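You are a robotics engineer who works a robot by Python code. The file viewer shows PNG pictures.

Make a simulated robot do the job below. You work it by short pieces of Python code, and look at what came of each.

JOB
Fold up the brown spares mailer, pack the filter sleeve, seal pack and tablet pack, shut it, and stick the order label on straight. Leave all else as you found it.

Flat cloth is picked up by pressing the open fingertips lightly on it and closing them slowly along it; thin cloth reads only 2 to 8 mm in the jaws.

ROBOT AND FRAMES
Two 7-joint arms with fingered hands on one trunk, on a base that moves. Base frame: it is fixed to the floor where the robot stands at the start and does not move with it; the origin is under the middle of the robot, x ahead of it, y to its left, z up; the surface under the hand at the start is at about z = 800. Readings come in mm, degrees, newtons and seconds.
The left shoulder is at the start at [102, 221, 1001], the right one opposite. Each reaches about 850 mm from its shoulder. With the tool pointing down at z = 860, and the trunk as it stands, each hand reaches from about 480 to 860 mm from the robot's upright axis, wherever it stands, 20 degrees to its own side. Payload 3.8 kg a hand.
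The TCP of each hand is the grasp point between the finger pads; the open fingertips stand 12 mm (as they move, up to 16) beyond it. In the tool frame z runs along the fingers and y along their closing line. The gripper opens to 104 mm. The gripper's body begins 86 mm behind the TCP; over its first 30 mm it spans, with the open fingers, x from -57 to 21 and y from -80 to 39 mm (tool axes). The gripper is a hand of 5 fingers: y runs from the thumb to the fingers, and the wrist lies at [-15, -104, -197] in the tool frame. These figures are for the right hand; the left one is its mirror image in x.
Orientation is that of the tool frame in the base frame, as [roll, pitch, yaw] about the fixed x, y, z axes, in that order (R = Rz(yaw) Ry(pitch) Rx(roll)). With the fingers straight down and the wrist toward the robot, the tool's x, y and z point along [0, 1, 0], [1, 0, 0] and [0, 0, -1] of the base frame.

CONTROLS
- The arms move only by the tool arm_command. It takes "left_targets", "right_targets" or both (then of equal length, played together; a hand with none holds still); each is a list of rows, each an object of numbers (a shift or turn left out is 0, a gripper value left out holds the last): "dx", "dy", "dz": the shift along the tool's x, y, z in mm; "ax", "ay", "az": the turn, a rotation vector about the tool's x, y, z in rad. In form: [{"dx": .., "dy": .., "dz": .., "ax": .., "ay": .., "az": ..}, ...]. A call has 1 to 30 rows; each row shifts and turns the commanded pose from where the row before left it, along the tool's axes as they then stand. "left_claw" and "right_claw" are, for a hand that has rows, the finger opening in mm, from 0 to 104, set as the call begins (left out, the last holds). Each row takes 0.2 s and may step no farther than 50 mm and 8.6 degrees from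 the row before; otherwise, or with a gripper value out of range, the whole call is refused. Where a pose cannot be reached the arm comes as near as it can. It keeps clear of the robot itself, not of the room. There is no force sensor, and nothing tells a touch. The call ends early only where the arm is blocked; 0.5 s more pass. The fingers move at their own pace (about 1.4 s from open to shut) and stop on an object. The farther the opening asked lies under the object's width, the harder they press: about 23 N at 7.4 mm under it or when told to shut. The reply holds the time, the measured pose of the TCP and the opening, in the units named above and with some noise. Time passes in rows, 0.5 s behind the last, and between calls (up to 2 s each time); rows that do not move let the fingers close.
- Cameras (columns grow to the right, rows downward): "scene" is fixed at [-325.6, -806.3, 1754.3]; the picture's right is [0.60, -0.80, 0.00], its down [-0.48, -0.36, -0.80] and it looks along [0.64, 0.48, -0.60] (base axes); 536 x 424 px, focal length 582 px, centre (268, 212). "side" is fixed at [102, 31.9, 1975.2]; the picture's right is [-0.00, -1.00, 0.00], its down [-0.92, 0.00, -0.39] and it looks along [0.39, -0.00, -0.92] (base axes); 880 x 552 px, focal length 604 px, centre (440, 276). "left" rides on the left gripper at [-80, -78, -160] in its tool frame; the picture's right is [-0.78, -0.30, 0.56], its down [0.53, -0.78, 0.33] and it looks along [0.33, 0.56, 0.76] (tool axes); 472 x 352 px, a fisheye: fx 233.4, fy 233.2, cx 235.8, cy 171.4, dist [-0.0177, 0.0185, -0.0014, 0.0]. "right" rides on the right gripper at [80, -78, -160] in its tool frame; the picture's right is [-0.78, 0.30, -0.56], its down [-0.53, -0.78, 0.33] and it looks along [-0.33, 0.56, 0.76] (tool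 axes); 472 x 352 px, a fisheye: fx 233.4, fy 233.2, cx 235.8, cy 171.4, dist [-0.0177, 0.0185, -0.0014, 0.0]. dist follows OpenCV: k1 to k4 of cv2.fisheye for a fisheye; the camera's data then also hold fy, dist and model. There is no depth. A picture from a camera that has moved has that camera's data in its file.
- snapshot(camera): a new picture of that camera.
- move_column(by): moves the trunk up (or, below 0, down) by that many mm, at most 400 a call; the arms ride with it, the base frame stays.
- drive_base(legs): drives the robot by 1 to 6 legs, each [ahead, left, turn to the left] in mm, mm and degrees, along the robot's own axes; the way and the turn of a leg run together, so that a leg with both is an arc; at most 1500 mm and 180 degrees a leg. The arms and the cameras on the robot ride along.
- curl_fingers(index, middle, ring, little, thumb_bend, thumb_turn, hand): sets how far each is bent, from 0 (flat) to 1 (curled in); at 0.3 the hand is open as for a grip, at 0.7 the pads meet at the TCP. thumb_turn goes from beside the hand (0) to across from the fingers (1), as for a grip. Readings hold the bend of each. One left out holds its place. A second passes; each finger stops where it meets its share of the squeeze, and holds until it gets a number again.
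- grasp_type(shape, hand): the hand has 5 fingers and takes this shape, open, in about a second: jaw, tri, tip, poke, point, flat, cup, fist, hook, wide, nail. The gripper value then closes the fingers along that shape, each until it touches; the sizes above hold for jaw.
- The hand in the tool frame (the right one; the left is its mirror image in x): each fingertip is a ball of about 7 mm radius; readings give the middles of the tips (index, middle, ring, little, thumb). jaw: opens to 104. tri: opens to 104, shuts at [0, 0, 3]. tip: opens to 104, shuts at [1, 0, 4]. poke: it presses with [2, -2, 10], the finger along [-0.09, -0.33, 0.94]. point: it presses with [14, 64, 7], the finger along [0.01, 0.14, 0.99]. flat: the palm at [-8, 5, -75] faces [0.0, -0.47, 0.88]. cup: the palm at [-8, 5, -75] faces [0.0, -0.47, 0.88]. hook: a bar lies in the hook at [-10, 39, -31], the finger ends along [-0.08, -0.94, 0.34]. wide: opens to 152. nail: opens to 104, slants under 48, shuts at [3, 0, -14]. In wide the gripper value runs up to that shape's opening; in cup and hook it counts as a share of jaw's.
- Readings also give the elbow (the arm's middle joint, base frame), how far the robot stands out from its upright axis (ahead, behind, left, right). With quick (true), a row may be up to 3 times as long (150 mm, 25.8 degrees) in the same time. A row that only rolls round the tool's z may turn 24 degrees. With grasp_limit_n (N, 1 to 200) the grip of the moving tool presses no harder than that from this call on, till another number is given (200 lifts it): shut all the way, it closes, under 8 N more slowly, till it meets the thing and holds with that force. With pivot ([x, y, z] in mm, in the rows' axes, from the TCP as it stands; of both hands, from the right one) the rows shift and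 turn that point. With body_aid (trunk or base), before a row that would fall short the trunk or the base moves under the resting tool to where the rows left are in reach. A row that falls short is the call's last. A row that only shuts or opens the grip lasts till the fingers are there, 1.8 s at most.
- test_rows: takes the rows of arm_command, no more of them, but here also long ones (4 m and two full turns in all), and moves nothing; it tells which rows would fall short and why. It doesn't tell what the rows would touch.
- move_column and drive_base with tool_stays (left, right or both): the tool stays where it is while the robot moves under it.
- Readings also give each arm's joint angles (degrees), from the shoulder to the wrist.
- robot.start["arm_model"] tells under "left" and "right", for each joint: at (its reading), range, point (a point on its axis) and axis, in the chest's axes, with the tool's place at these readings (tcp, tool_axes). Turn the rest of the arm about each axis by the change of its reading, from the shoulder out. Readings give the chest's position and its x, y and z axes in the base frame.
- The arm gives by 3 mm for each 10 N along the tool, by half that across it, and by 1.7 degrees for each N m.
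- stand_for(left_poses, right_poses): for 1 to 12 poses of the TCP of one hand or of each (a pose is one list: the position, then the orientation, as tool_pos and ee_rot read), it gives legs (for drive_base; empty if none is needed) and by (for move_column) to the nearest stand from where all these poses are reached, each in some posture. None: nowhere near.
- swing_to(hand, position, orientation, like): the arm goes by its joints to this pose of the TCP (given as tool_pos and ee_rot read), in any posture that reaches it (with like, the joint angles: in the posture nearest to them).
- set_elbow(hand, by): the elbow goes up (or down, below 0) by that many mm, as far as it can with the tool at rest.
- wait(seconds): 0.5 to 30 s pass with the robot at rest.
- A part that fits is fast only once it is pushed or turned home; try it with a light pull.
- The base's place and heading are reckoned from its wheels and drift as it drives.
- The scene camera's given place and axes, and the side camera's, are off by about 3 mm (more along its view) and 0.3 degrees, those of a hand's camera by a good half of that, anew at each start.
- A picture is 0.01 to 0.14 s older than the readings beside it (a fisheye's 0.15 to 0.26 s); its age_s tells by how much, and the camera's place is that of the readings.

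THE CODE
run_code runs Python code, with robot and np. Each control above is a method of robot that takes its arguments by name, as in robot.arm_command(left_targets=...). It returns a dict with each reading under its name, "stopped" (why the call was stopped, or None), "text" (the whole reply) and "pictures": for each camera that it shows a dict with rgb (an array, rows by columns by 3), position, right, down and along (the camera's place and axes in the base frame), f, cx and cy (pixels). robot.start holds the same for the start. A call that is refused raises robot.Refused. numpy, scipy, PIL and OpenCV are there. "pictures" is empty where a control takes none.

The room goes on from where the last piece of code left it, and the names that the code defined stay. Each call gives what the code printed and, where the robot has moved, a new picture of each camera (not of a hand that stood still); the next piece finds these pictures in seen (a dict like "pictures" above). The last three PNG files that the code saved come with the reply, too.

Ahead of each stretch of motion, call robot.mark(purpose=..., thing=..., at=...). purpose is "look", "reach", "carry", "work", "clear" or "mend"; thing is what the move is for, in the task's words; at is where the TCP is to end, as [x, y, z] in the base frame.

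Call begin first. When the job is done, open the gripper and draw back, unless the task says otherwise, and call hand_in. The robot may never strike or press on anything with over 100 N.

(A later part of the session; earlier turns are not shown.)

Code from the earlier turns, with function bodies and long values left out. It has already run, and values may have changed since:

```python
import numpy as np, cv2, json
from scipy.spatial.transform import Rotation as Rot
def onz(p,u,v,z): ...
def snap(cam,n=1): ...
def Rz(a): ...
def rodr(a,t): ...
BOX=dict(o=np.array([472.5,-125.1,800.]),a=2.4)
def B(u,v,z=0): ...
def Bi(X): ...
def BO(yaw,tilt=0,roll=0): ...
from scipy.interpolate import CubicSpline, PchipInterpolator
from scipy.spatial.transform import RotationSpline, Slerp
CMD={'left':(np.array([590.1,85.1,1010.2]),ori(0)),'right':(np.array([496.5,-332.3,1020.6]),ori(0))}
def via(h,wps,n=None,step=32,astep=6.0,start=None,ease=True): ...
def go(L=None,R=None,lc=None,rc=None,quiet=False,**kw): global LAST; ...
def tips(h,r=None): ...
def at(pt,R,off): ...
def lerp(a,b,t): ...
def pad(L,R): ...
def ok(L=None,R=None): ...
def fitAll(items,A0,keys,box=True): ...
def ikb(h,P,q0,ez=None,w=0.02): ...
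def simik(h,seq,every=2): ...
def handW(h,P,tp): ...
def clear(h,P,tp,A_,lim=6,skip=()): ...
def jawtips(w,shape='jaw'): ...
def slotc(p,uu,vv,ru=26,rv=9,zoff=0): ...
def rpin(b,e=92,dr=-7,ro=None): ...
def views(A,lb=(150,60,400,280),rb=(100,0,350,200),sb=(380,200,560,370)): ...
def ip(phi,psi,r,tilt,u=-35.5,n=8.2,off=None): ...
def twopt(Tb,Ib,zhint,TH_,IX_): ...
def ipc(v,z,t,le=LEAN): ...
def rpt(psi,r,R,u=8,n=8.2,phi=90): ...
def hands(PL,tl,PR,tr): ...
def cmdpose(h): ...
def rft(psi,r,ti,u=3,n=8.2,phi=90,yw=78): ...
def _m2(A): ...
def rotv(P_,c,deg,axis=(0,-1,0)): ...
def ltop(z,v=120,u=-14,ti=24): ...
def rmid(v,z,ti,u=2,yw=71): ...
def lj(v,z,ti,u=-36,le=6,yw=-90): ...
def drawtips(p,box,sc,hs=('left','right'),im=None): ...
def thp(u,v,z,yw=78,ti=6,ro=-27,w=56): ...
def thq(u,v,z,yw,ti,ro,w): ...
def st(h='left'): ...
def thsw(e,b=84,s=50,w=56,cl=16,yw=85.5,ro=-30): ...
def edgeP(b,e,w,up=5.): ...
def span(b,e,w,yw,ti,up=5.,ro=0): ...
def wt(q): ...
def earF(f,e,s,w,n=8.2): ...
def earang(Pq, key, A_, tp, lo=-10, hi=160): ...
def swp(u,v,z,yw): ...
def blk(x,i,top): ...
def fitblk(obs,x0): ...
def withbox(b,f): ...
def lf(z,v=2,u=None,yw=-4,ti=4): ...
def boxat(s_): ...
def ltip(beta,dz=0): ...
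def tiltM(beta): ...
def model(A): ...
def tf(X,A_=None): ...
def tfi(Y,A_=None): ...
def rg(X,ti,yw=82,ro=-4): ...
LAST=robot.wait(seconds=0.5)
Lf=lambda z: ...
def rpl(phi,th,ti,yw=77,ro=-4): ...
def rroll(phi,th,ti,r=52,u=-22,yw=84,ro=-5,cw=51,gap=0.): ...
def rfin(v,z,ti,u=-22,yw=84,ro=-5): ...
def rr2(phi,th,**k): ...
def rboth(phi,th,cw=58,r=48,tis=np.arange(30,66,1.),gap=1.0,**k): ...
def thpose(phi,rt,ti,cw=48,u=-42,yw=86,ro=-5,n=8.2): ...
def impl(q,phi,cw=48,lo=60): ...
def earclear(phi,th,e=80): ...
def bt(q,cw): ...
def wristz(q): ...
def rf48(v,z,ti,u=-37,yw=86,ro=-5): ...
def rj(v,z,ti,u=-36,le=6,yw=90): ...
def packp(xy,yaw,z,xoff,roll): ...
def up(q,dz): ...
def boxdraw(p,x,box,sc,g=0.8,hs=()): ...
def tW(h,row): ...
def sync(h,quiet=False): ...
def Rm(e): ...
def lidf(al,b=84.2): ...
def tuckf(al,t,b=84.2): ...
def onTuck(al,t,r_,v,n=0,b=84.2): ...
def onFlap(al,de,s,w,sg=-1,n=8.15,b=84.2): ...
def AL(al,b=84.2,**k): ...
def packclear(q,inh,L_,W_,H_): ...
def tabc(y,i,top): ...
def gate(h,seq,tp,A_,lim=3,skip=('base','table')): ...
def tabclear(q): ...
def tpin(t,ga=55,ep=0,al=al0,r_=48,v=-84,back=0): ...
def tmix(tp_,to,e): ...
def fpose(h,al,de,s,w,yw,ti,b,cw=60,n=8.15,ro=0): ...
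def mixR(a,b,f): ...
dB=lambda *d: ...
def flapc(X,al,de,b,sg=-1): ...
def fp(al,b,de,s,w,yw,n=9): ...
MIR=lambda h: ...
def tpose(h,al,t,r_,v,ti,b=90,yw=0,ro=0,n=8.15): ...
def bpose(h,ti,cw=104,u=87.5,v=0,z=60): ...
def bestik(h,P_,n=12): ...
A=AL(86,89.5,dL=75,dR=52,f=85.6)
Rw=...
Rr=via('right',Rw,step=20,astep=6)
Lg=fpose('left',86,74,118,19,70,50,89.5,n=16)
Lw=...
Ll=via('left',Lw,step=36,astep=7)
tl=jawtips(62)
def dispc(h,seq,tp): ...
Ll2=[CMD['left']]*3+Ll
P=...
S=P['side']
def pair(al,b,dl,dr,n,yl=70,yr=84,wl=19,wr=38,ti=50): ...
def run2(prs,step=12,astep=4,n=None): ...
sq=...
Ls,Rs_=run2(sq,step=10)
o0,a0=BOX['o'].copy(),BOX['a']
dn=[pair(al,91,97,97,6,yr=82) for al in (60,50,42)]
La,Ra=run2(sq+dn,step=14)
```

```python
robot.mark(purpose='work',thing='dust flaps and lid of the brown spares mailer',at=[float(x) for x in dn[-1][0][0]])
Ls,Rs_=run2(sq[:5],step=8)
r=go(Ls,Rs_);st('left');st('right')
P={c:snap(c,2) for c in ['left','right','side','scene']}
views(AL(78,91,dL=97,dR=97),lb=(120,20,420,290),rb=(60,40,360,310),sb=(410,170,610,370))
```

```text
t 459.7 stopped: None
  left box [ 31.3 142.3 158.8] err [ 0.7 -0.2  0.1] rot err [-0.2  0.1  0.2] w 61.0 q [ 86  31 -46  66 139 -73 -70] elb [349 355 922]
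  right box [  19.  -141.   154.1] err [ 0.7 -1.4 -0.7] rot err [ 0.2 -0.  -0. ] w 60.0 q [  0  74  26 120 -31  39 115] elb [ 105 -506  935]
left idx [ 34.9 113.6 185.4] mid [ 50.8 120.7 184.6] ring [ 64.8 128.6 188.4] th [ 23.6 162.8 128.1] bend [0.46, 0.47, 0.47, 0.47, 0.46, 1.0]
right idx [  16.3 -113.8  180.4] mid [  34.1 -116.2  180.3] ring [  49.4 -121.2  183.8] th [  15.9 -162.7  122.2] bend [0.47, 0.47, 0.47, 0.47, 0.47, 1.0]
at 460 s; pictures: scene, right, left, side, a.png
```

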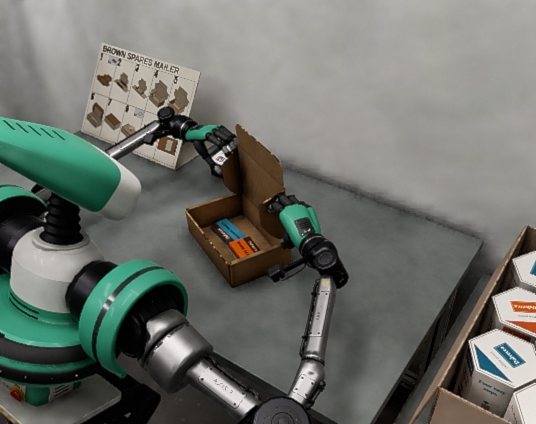

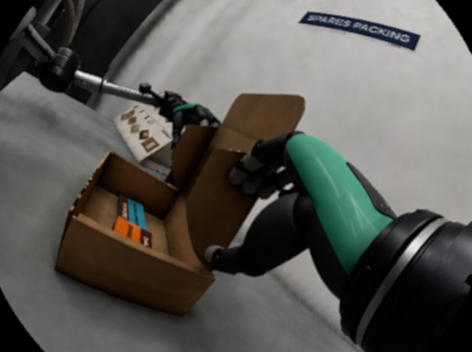

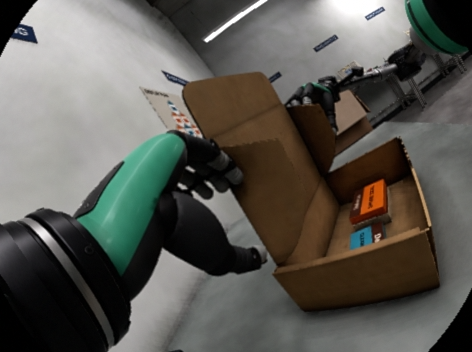

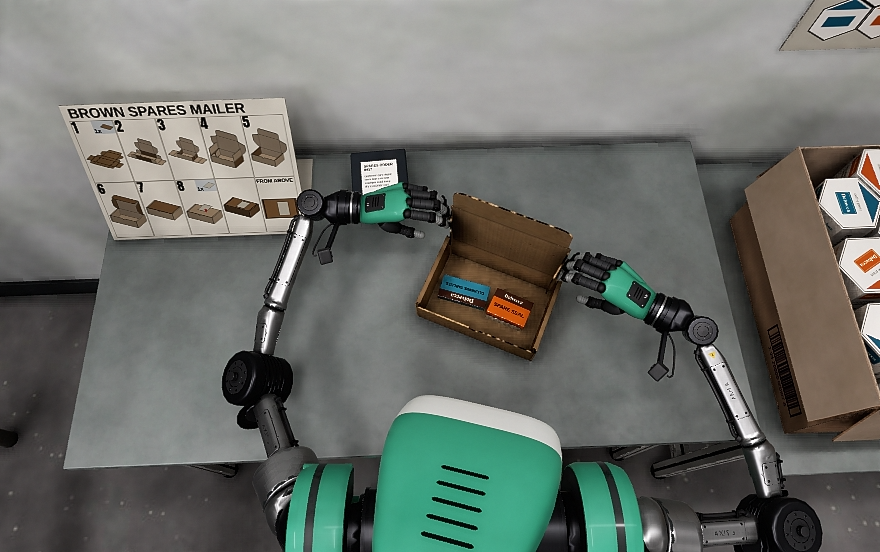

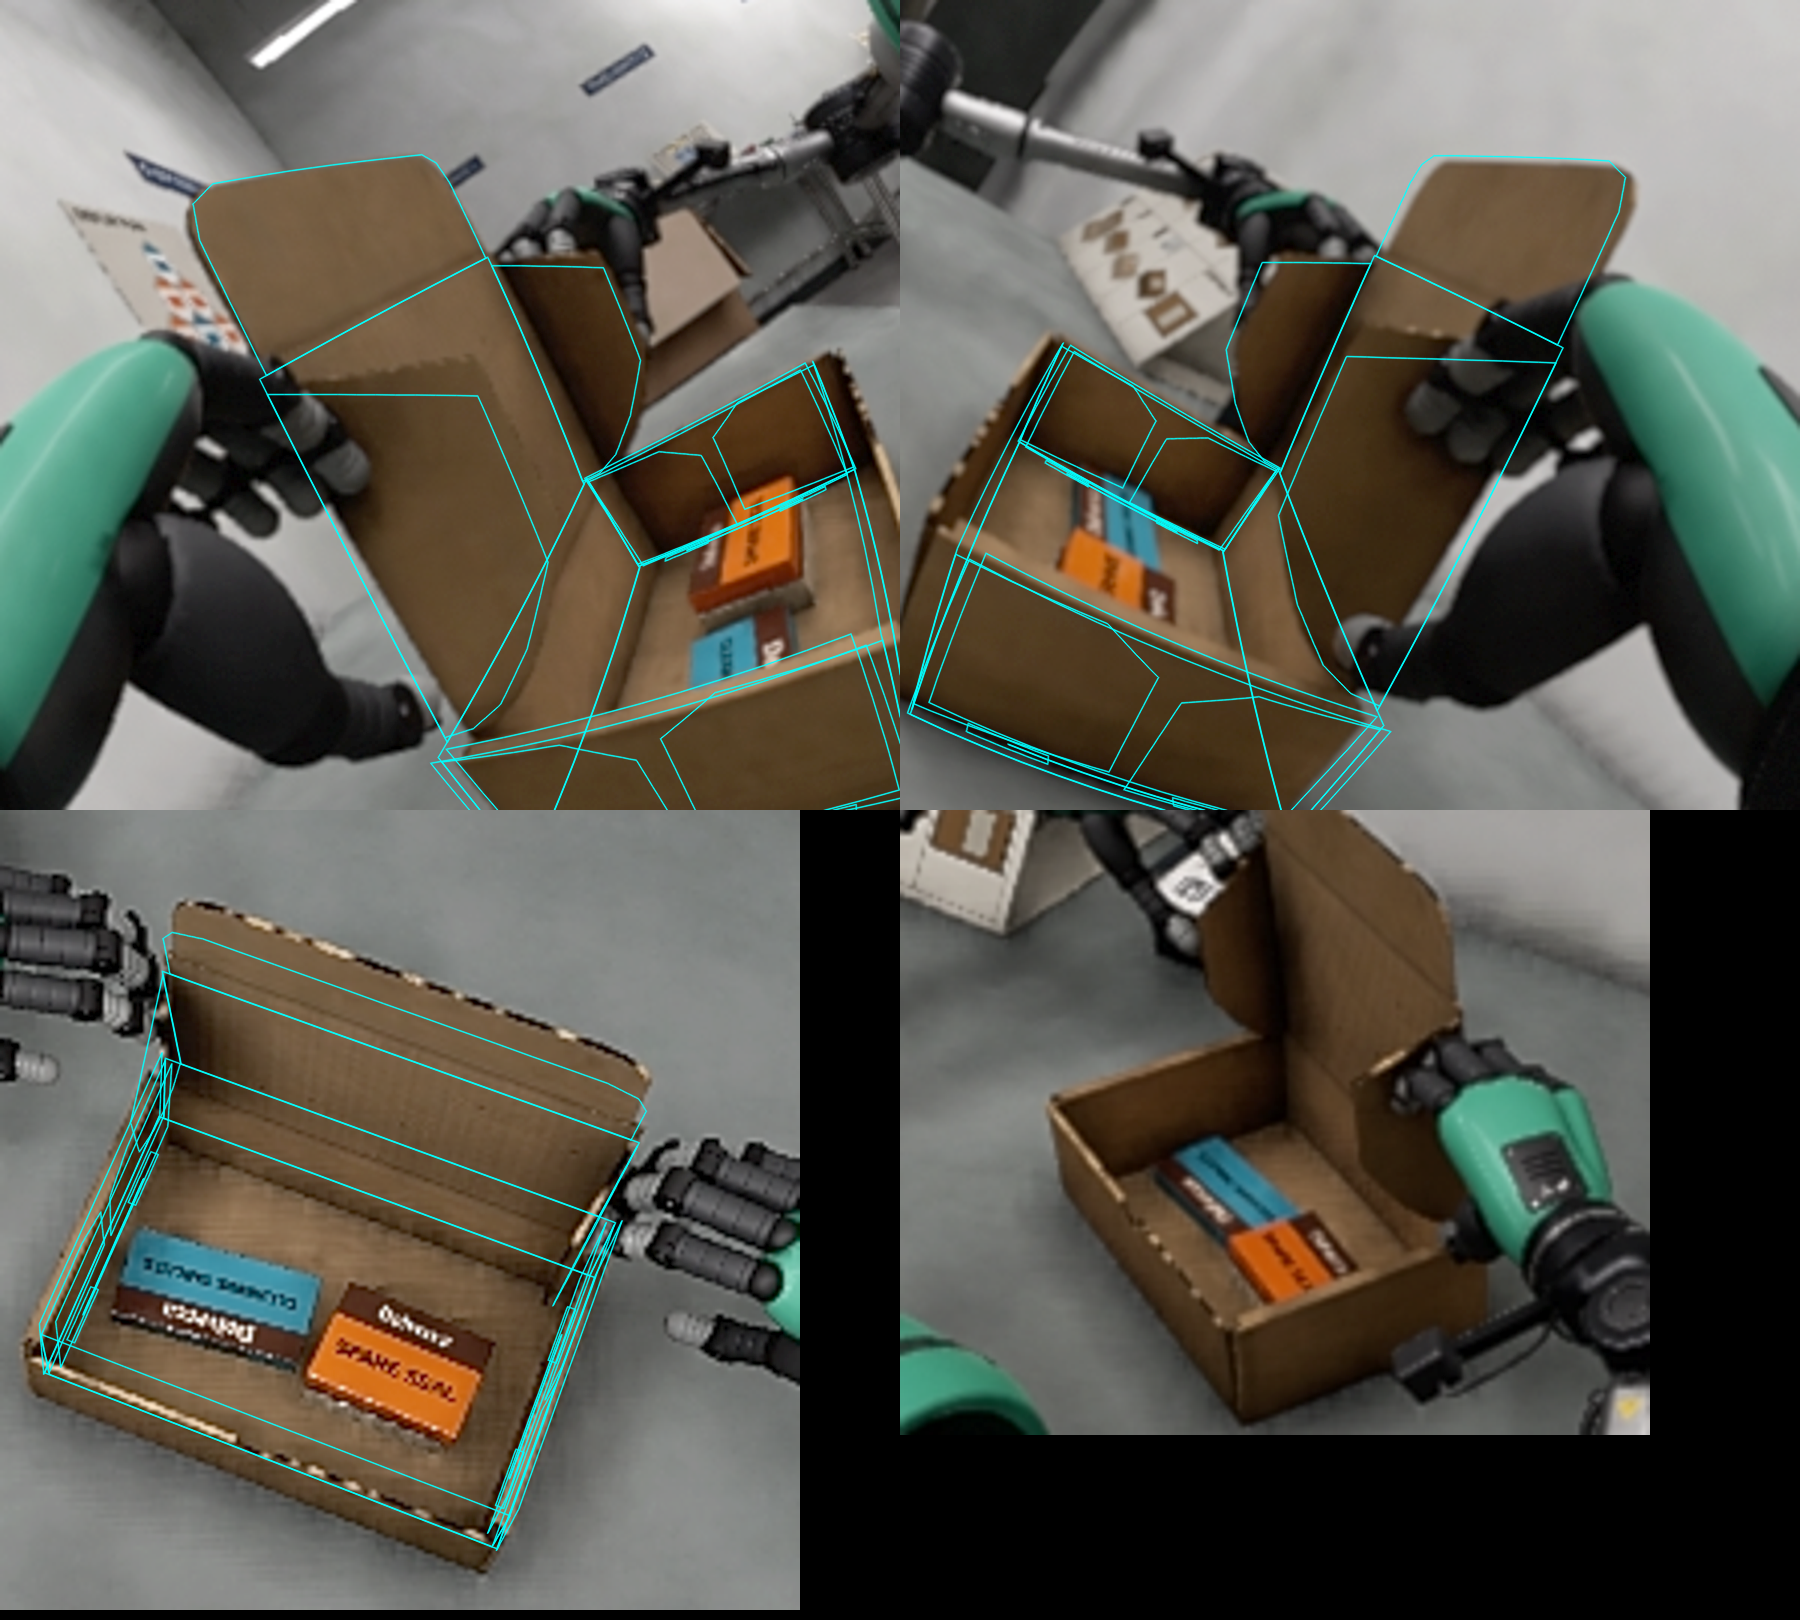

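```python
S=P['side'];Rc=P['right'];Sc=P['scene'];Lc=P['left']
# mosaic px -> camera px
sS=lambda x,y,ox=410,oy=170,y0=810:(S,ox+x/4,oy+(y-y0)/4)
sL=lambda x,y,ox=120,oy=20:(Lc,ox+x/3,oy+y/3)
sR=lambda x,y,ox=60,oy=40:(Rc,ox+(x-900)/3,oy+y/3)
it=[(sS(484,1571),'sR',0),(sS(485,1537),'f',1),(sS(26,1355),'f',2),(sS(30,1392),'f',3),(sS(168,953),'l',2),(sS(641,1127),'l',1),
(sL(487,253),'l',1),(sL(605,253),'dR',5),(sL(645,347),'dR',4),(sL(470,356),'dL',5),(sL(563,510),'dL',4),(sL(586,478),'l',0),(sL(462,737),'l',3),
(sR(1380,252),'l',2),(sR(1268,251),'dL',5),(sR(1232,343),'dL',4),(sR(1355,322),'dR',5),(sR(1283,485),'dR',4),(sR(1272,467),'l',3)]
A1=fitAll(it,AL(84,90,dL=100,dR=100),['b','l','dR','dL','f']);al=180-A1['b']-A1['l'];print(al)
print(flapc(tips('left')[0],al,A1['dL'],A1['b'],sg=1),flapc(tips('right')[0],al,A1['dR'],A1['b']),flapc(tips('right')[1],al,A1['dR'],A1['b']))
views(A1,lb=(120,20,420,290),rb=(60,40,360,310),sb=(410,170,610,370))
```

```text
{'o': array([535. , -67.6, 800. ]), 'a': np.float64(-22.74969776981571)} {'dL': 111.8, 'b': 90.9, 'l': 5.6, 'f': 85.2, 'efL': 90, 'efR': 90, 'ebL': 90, 'iL': 180, 'sL': 90, 'ebR': 90, 'tb': 0, 'tp': 0, 'sR': 90, 'iR': 180, 't': 0, 'dR': 97.6} res [ 0.   0.4  2.9  0.8  0.3 -0.1  1.7  0.2 -1.4  2.3 -0.5  2.3 -1.5  0.7 -2.7  0.2 -0.4 -0.9  0.1  1.5 -3.2  1.9  4.7 -0.5  2.3  0.4 -0.2  0.8  3.3  1.7 -0.1 -0.  -0.3  2.4 -4.4  0.  -2.5 -0.8]
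83.5
[114.8  16.7   7.7] [111.7  35.3   7.9] [109.6  17.4   7.8]
at 460 s; pictures: a.png
```

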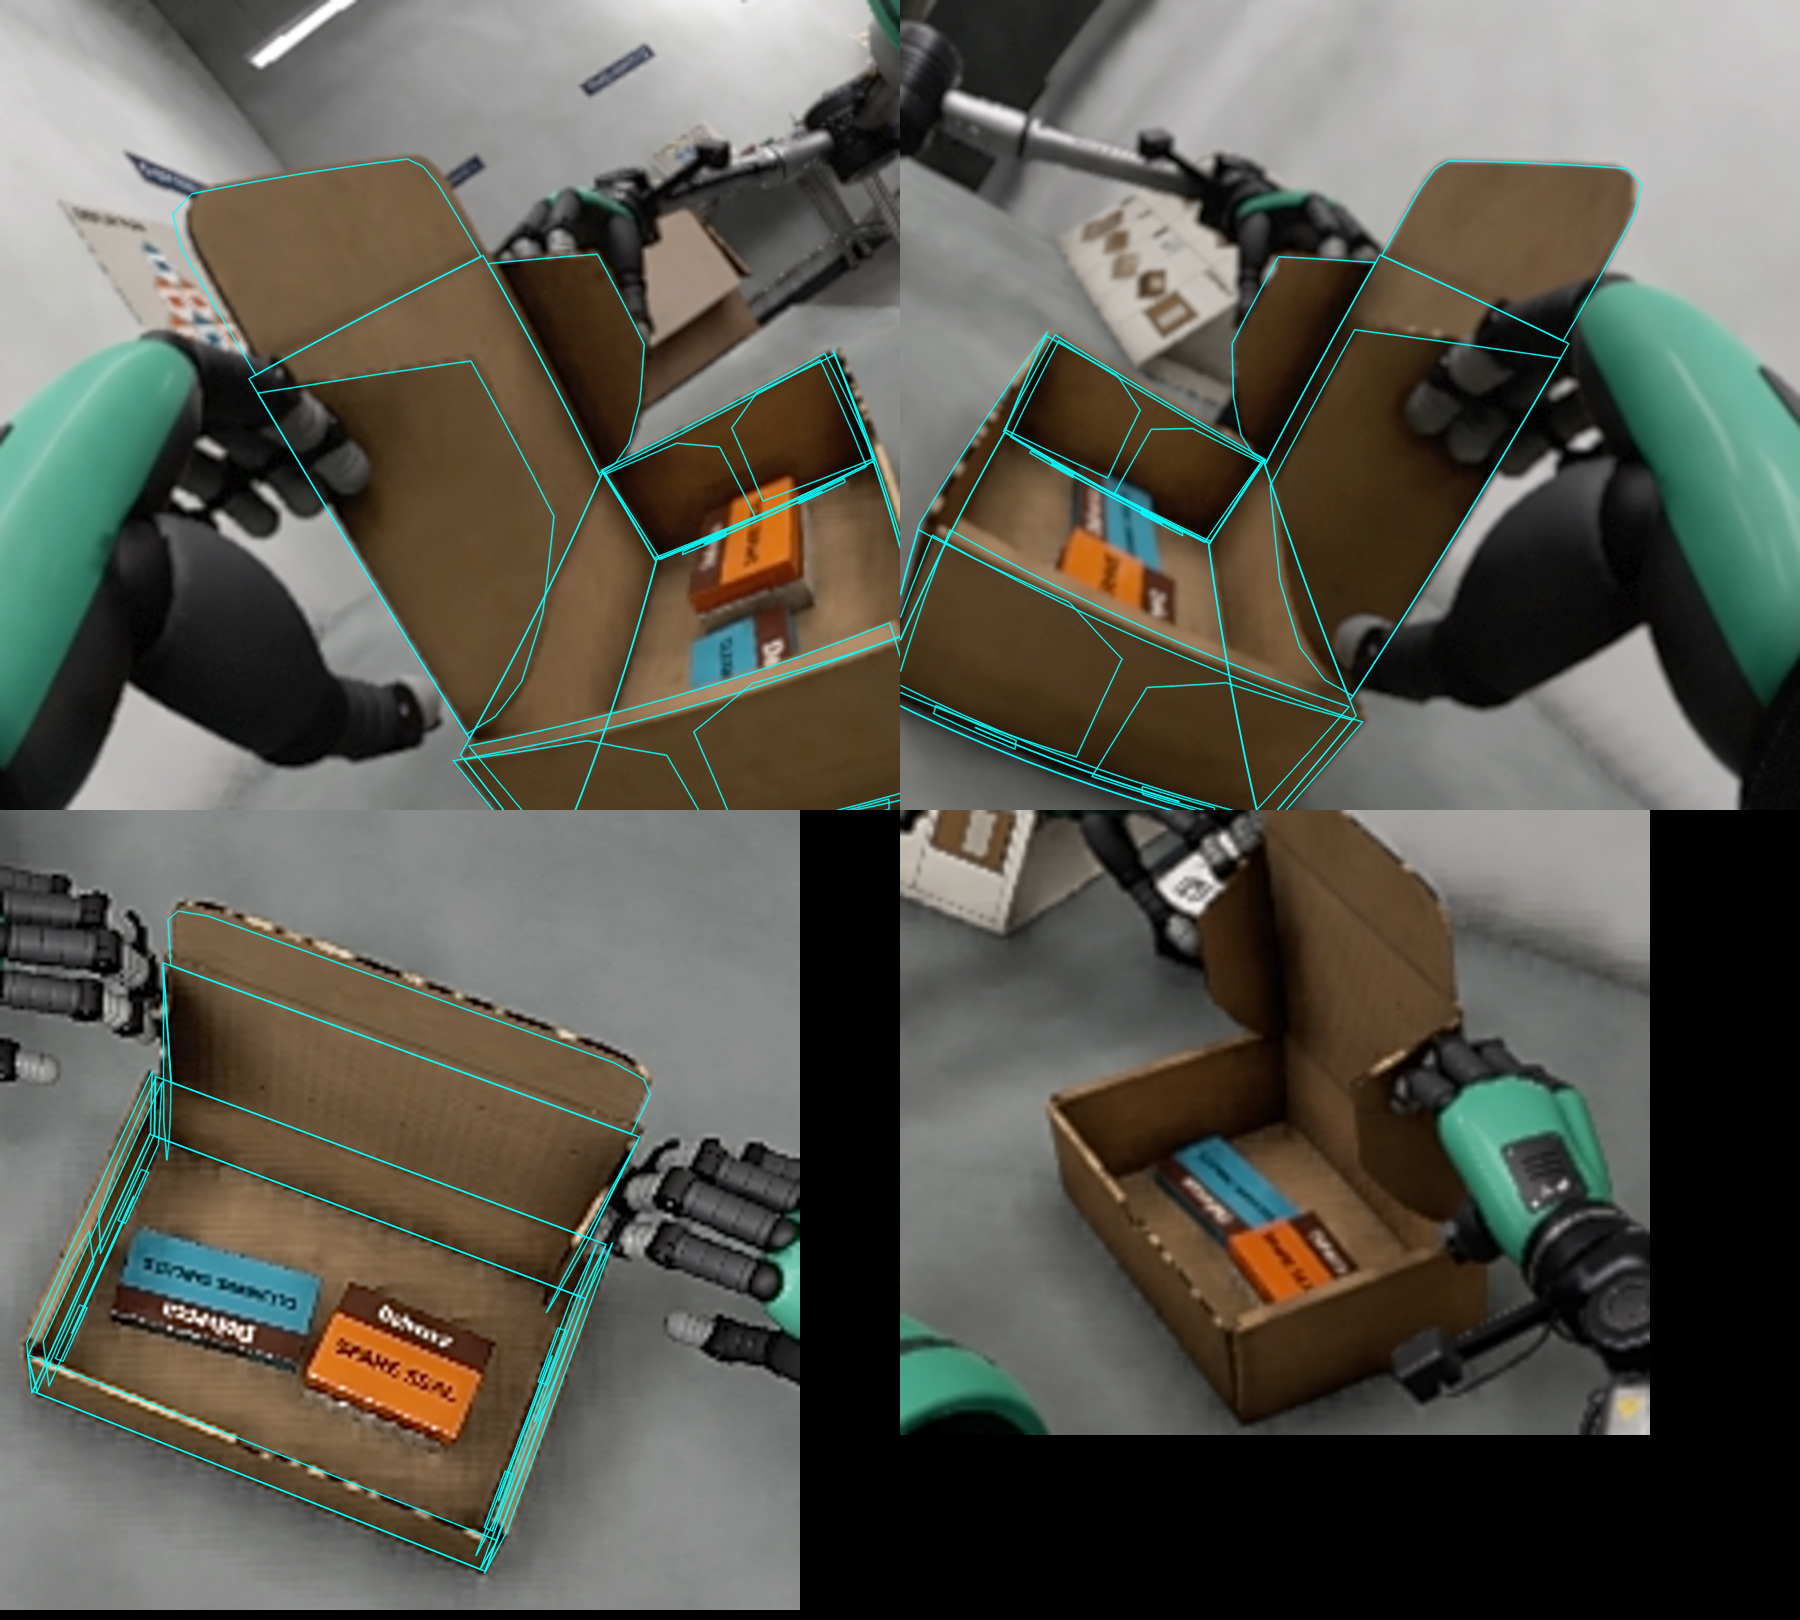

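```python
def arc(h,dal,al_b=91,dv=0,extra=(0,0,0),start=None,off=None):
    q=start or CMD[h];off=jawtips(60)[0]*MIR(h) if off is None else off
    X=Bi(q[0]+q[1]@off);H=lidf(90,al_b)[0];d=X-H;a=np.radians(dal)
    Y=np.array([d[0]*np.cos(a)-d[2]*np.sin(a),d[1]+dv,d[0]*np.sin(a)+d[2]*np.cos(a)])+H+extra
    return at(B(*Y),q[1],off)
prs=[(arc('left',x),arc('right',x)) for x in (5,10,15)]
for p in prs: print(Bi(p[0][0]).round(1),Bi(p[1][0]).round(1))
Ls,Rs_=run2(prs,step=6)
if ok(Ls,Rs_):
    r=go(Ls,Rs_);st('left');st('right')
    P={c:snap(c,2) for c in ['left','right','side','scene']}
    views(AL(69,91,dL=110,dR=98),lb=(120,20,420,290),rb=(60,40,360,310),sb=(410,170,610,370))
```

```text
[ 32.6 141.2 155.5] [  21.9 -141.   150.1]
[ 23.3 141.2 151.4] [  13.2 -141.   144.6]
[ 14.4 141.2 146.6] [   5.  -141.   138.4]
t 461.4 stopped: None
  left box [ 14.6 140.  148.1] err [-0.3 -1.2  1.5] rot err [-0.2  0.1  0.1] w 60.5 q [ 80  37 -44  75 139 -70 -69] elb [329 376 903]
  right box [   4.2 -141.6  138.7] err [-0.9 -0.2  0.3] rot err [0.2 0.1 0.2] w 59.5 q [ -7  69  32 126 -37  40 117] elb [  81 -499  913]
left idx [ 17.8 112.2 173.7] mid [ 34.2 118.5 173.9] ring [ 48.1 126.4 177.7] th [  6.8 160.5 117.4] bend [0.47, 0.47, 0.47, 0.47, 0.46, 1.0]
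right idx [   1.3 -114.3  165. ] mid [  19.1 -116.6  164.8] ring [  34.4 -121.4  168.3] th [   1.2 -163.3  106.9] bend [0.47, 0.47, 0.47, 0.47, 0.47, 1.0]
at 461 s; pictures: scene, right, left, side, a.png
```

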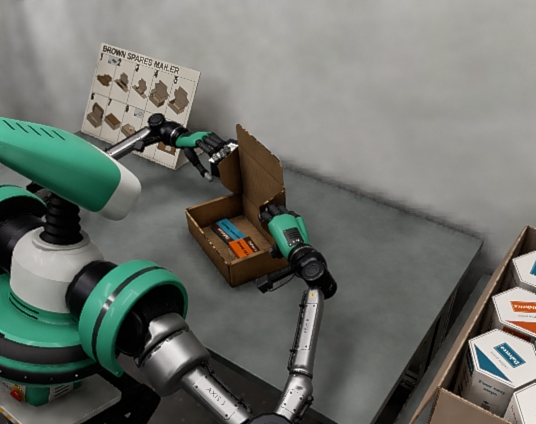

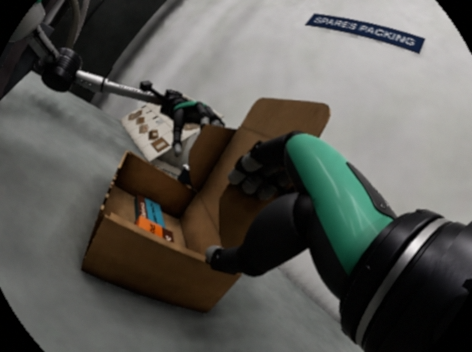

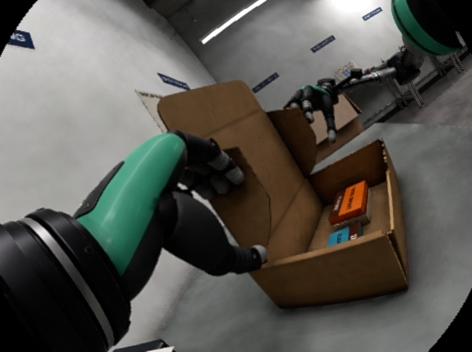

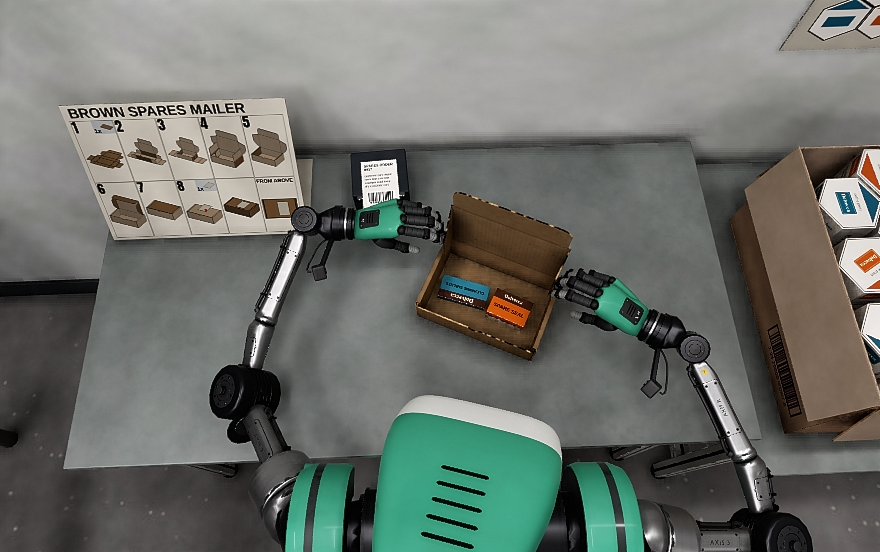

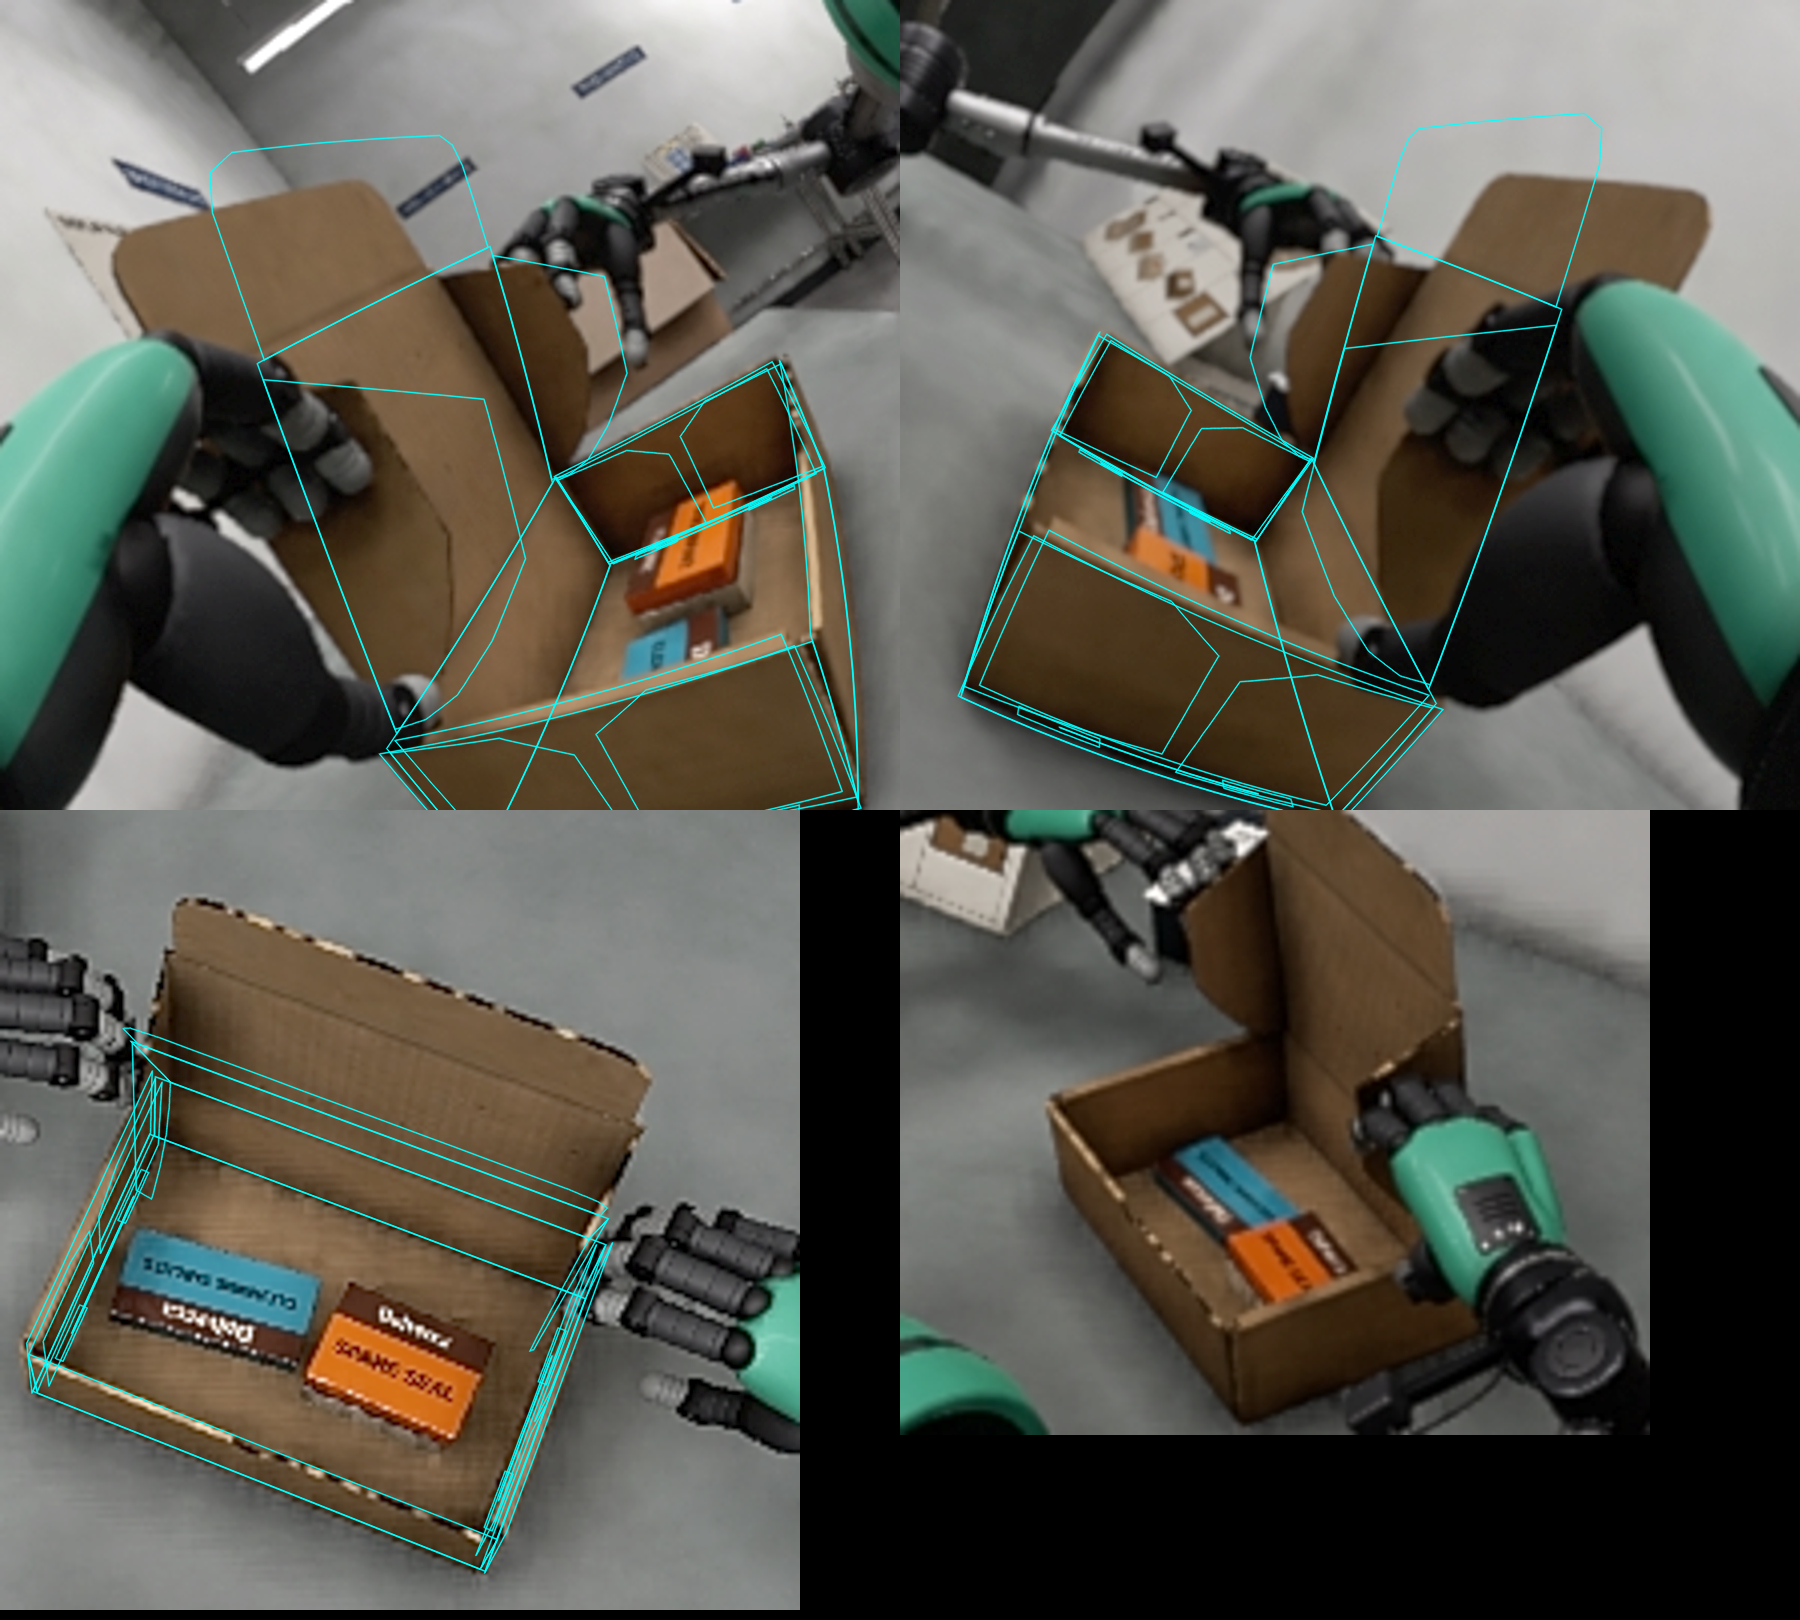

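```python
import linecache,re
ks=sorted([k for k in linecache.cache if re.fullmatch(r'code\d+',k)],key=lambda k:int(k[4:]))
print(len(ks),ks[:3],ks[-3:])
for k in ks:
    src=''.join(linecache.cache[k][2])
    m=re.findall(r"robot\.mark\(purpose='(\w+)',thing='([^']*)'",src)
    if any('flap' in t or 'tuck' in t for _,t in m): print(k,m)
```

```text
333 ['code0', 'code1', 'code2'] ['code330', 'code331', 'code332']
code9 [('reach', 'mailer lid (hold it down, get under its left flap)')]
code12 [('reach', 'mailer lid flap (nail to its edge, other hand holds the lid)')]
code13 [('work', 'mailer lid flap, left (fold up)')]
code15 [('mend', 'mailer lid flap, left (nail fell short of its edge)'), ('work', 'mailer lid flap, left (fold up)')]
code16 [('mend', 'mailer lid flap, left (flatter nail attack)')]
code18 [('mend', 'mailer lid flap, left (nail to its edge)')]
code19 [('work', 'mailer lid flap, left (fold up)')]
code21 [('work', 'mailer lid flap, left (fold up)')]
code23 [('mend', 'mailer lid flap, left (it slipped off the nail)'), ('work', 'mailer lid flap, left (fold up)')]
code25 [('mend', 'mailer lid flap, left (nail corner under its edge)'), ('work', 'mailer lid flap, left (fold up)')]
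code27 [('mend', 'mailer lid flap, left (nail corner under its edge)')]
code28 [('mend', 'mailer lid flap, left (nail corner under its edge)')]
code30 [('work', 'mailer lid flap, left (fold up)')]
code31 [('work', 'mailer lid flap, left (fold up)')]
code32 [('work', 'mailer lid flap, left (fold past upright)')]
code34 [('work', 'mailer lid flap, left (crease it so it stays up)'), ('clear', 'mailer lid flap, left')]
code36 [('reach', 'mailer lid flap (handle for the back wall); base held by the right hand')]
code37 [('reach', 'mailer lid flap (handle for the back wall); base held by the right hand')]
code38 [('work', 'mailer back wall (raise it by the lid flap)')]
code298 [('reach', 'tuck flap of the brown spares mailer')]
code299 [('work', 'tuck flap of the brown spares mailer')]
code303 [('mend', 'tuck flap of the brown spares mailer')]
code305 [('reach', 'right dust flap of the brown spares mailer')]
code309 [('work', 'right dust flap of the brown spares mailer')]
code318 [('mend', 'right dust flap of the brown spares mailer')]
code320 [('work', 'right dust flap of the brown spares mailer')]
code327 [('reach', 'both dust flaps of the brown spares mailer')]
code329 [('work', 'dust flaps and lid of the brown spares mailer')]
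at 461 s; pictures: none, as the robot has not moved
```

```python
def Rv(th): return Rz(BOX['a'])@rodr(np.array([0,1.,0]),np.radians(th))@Rz(-BOX['a'])
def gpose(h,al,de,s,w,cw,th,yw=85,ti=58,b=91,n=8.15):
    sg=1 if h=='left' else -1
    return at(onFlap(al,de,s,w,sg=sg,n=n,b=b),Rv(th)@BO(-sg*yw,ti),jawtips(cw)[4]*MIR(h))
def lidc(h,q,cw,al,b=91):
    H,es,en=lidf(al,b);X=(q[0]+(jawtips(cw)*MIR(h))@q[1].T-BOX['o'])@Rz(BOX['a'])-H
    return np.c_[X@es,X[:,1],-X@en].round(1)
oN,aN=np.array([622,-88,800.]),-13.
o0,a0=BOX['o'].copy(),BOX['a'];BOX['o'],BOX['a']=oN,aN
for h,cw,w,de in (('left',50,24,99),('right',80,42,93)):
    q0=np.array(LAST[h+'_joint angles'])
    for al in (84,65,45,31):
        q=gpose(h,al,de,95,w,cw,max(al-45,0));q0,e,el=ikb(h,q,q0)
        print(h,al,'idx(s,v,n)',lidc(h,q,cw,al)[0],'mid',lidc(h,q,cw,al)[1],q0.round(0),round(e,1),clear(h,q,jawtips(cw),AL(al,91,dL=de,dR=de),10)[:6])
BOX['o'],BOX['a']=o0,a0
```

```text
left 84 idx(s,v,n) [135.7  80.3  11.6] mid [123.5  81.4  23.4] [105.   4. -51.  11. 141. -86. -48.] 25.9 [(-0.0, 'dL', 'thT'), (3.5, 'l', 'ixT')]
left 65 idx(s,v,n) [135.7  80.3  11.6] mid [123.5  81.4  23.4] [101.   8. -48.  20. 142. -89. -65.] 0.0 [(-0.1, 'dL', 'thT'), (3.9, 'l', 'ixT')]
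left 45 idx(s,v,n) [135.7  80.3  11.6] mid [123.5  81.4  23.4] [ 86.  20. -43.  51. 141. -80. -78.] 0.0 [(-0.1, 'dL', 'thT'), (4.2, 'l', 'ixT')]
left 31 idx(s,v,n) [125.6  80.3  20.3] mid [110.9  81.4  28.8] [ 82.  22. -43.  55. 141. -79. -79.] 0.0 [(-0.2, 'dL', 'thT')]
right 84 idx(s,v,n) [152.7 -66.1  13.2] mid [140.4 -67.   24.9] [-52. 125.  61.  70.  21.  59. 118.] 0.0 [(-0.0, 'dR', 'thT'), (5.1, 'l', 'ixT'), (5.1, 't', 'ixT')]
right 65 idx(s,v,n) [152.7 -66.1  13.2] mid [140.4 -67.   24.9] [-53. 116.  64.  85.  19.  54.  98.] 0.0 [(-0.0, 'dR', 'thT'), (5.5, 'l', 'ixT'), (5.5, 't', 'ixT')]
right 45 idx(s,v,n) [152.7 -66.1  13.2] mid [140.4 -67.   24.9] [-57. 109.  67.  95.  18.  51.  73.] 0.0 [(-0.0, 'dR', 'thT'), (5.8, 'l', 'ixT'), (5.8, 't', 'ixT')]
right 31 idx(s,v,n) [137.5 -66.1  25.5] mid [122.7 -67.   33.9] [-60. 108.  67.  96.  19.  51.  69.] 0.0 [(-0.1, 'dR', 'thT'), (5.7, 'iR', 'thT'), (6.6, 'sR', 'thT'), (8.2, 'efR', 'thT')]
at 461 s; pictures: none, as the robot has not moved
```

```python
S=P['side'];Rc=P['right'];Lc=P['left']
it=[(sS(484,1571),'sR',0),(sS(485,1537),'f',1),(sS(26,1355),'f',2),(sS(30,1392),'f',3),(sS(168,950),'l',2),(sS(643,1126),'l',1),
(sL(440,272),'l',1),(sL(536,265),'dR',5),(sL(586,346),'dR',4),(sL(356,380),'dL',5),(sL(448,530),'dL',4),(sL(552,478),'l',0),
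(sR(1430,263),'l',2),(sR(1331,253),'dL',5),(sR(1288,340),'dL',4),(sR(1380,490),'dR',4),(sR(1316,461),'l',3)]
A1=fitAll(it,AL(84,90,dL=100,dR=100),['b','l','dR','dL','f']);al=180-A1['b']-A1['l'];print(al)
print(flapc(tips('left')[0],al,A1['dL'],A1['b'],sg=1),flapc(tips('right')[0],al,A1['dR'],A1['b']))
views(A1,lb=(120,20,420,290),rb=(60,40,360,310),sb=(410,170,610,370))
o0,a0=BOX['o'].copy(),BOX['a']
for h,cw,w,de,yw in (('left',46,24,99,80),('right',72,42,93,90)):
    q0=np.array(LAST[h+'_joint angles']);prev=CMD[h]
    for al,f_ in ((85,0),(65,0),(50,0.1),(40,0.5),(31,1)):
        BOX['o']=o0+f_*(np.array([630,-88,800])-o0);BOX['a']=a0+f_*(-17-a0)
        q=gpose(h,al,de,92,w,cw,max(al-45,0),yw=yw)
        for k in (0.25,0.5,0.75,1): q0,e,el=ikb(h,lerp(prev,q,k),q0)
        prev=q
        print(h,al,'idx(s,v,n)',lidc(h,q,cw,al)[0],q0.round(0),round(e,1),el.round(0),clear(h,q,jawtips(cw),AL(al,91,dL=de,dR=de),10)[:6])
    BOX['o'],BOX['a']=o0,a0
```

```text
{'o': array([535.3, -66.8, 800. ]), 'a': np.float64(-22.933555147020396)} {'dL': 104.2, 'b': 91.1, 'l': 3.0, 'f': 85.1, 'efL': 90, 'efR': 90, 'ebL': 90, 'iL': 180, 'sL': 90, 'ebR': 90, 'tb': 0, 'tp': 0, 'sR': 90, 'iR': 180, 't': 0, 'dR': 89.6} res [-0.6  0.4  2.2  0.8 -0.2 -0.4  1.3 -0.2 -0.4 -0.  -0.3 -0.3 -4.3  0.2  0.9 -0.7  0.7  0.4  1.   1.6  0.8  0.7  0.2  1.5  2.2 -0.1  1.9  0.7 -0.2 -1.2  0.4 -0.8 -0.9  0.6]
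85.9
[104.2  51.2  12.6] [96.7 69.2  3. ]
left 85 idx(s,v,n) [128.3  82.3  11.1] [ 99.  13. -53.  32. 143. -89. -41.] 0.0 [390. 260. 974.] [(-0.0, 'dL', 'thT'), (3.1, 'l', 'ixT')]
left 65 idx(s,v,n) [128.3  82.3  11.1] [ 88.  24. -47.  58. 143. -81. -55.] 0.0 [364. 321. 922.] [(-0.1, 'dL', 'thT'), (3.5, 'l', 'ixT')]
left 50 idx(s,v,n) [128.3  82.3  11.1] [ 81.  28. -43.  66. 143. -79. -69.] 0.0 [347. 338. 895.] [(-0.1, 'dL', 'thT'), (3.7, 'l', 'ixT')]
left 40 idx(s,v,n) [125.   82.3  14.1] [ 81.  25. -42.  60. 142. -80. -76.] 0.0 [353. 324. 895.] [(-0.1, 'dL', 'thT'), (6.9, 'l', 'ixT')]
left 31 idx(s,v,n) [118.5  82.3  18.8] [ 85.  19. -43.  46. 141. -82. -81.] 0.0 [369. 294. 910.] [(-0.2, 'dL', 'thT')]
right 85 idx(s,v,n) [148.  -70.7   5.2] [ 46.  69. -18. 108. -26.  41. 149.] 0.0 [ 176. -493.  916.] [(-2.9, 'l', 'ixT'), (-1.6, 't', 'ixT'), (-0.0, 'dR', 'thT'), (7.1, 't', 'ix2'), (8.9, 'l', 'miT'), (9.1, 'l', 'ix2')]
right 65 idx(s,v,n) [148.  -70.7   5.2] [ 28.  69.  -2. 118. -28.  39. 130.] 0.0 [ 146. -495.  903.] [(-2.5, 'l', 'ixT'), (-1.3, 't', 'ixT'), (-0.0, 'dR', 'thT'), (7.5, 't', 'ix2'), (9.3, 'l', 'miT'), (9.4, 'l', 'ix2')]
right 50 idx(s,v,n) [148.  -70.7   5.2] [ 21.  64.   3. 121. -33.  41. 117.] 0.0 [ 136. -486.  879.] [(-2.2, 'l', 'ixT'), (-1.0, 't', 'ixT'), (-0.0, 'dR', 'thT'), (7.7, 't', 'ix2'), (9.5, 'l', 'ix2'), (9.5, 'l', 'miT')]
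right 40 idx(s,v,n) [143.7 -70.7   9.9] [ 33.  59.  -7. 111. -36.  48. 111.] 0.0 [ 168. -471.  861.] [(-0.0, 'dR', 'thT'), (2.6, 'l', 'ixT'), (5.6, 't', 'ixT')]
right 31 idx(s,v,n) [134.9 -70.7  17.3] [ 47.  51. -16.  95. -39.  59. 109.] 0.0 [ 217. -445.  851.] [(-0.1, 'dR', 'thT'), (4.2, 'iR', 'thT'), (5.2, 'sR', 'thT'), (8.0, 'efR', 'thT')]
at 461 s; pictures: a.png
```

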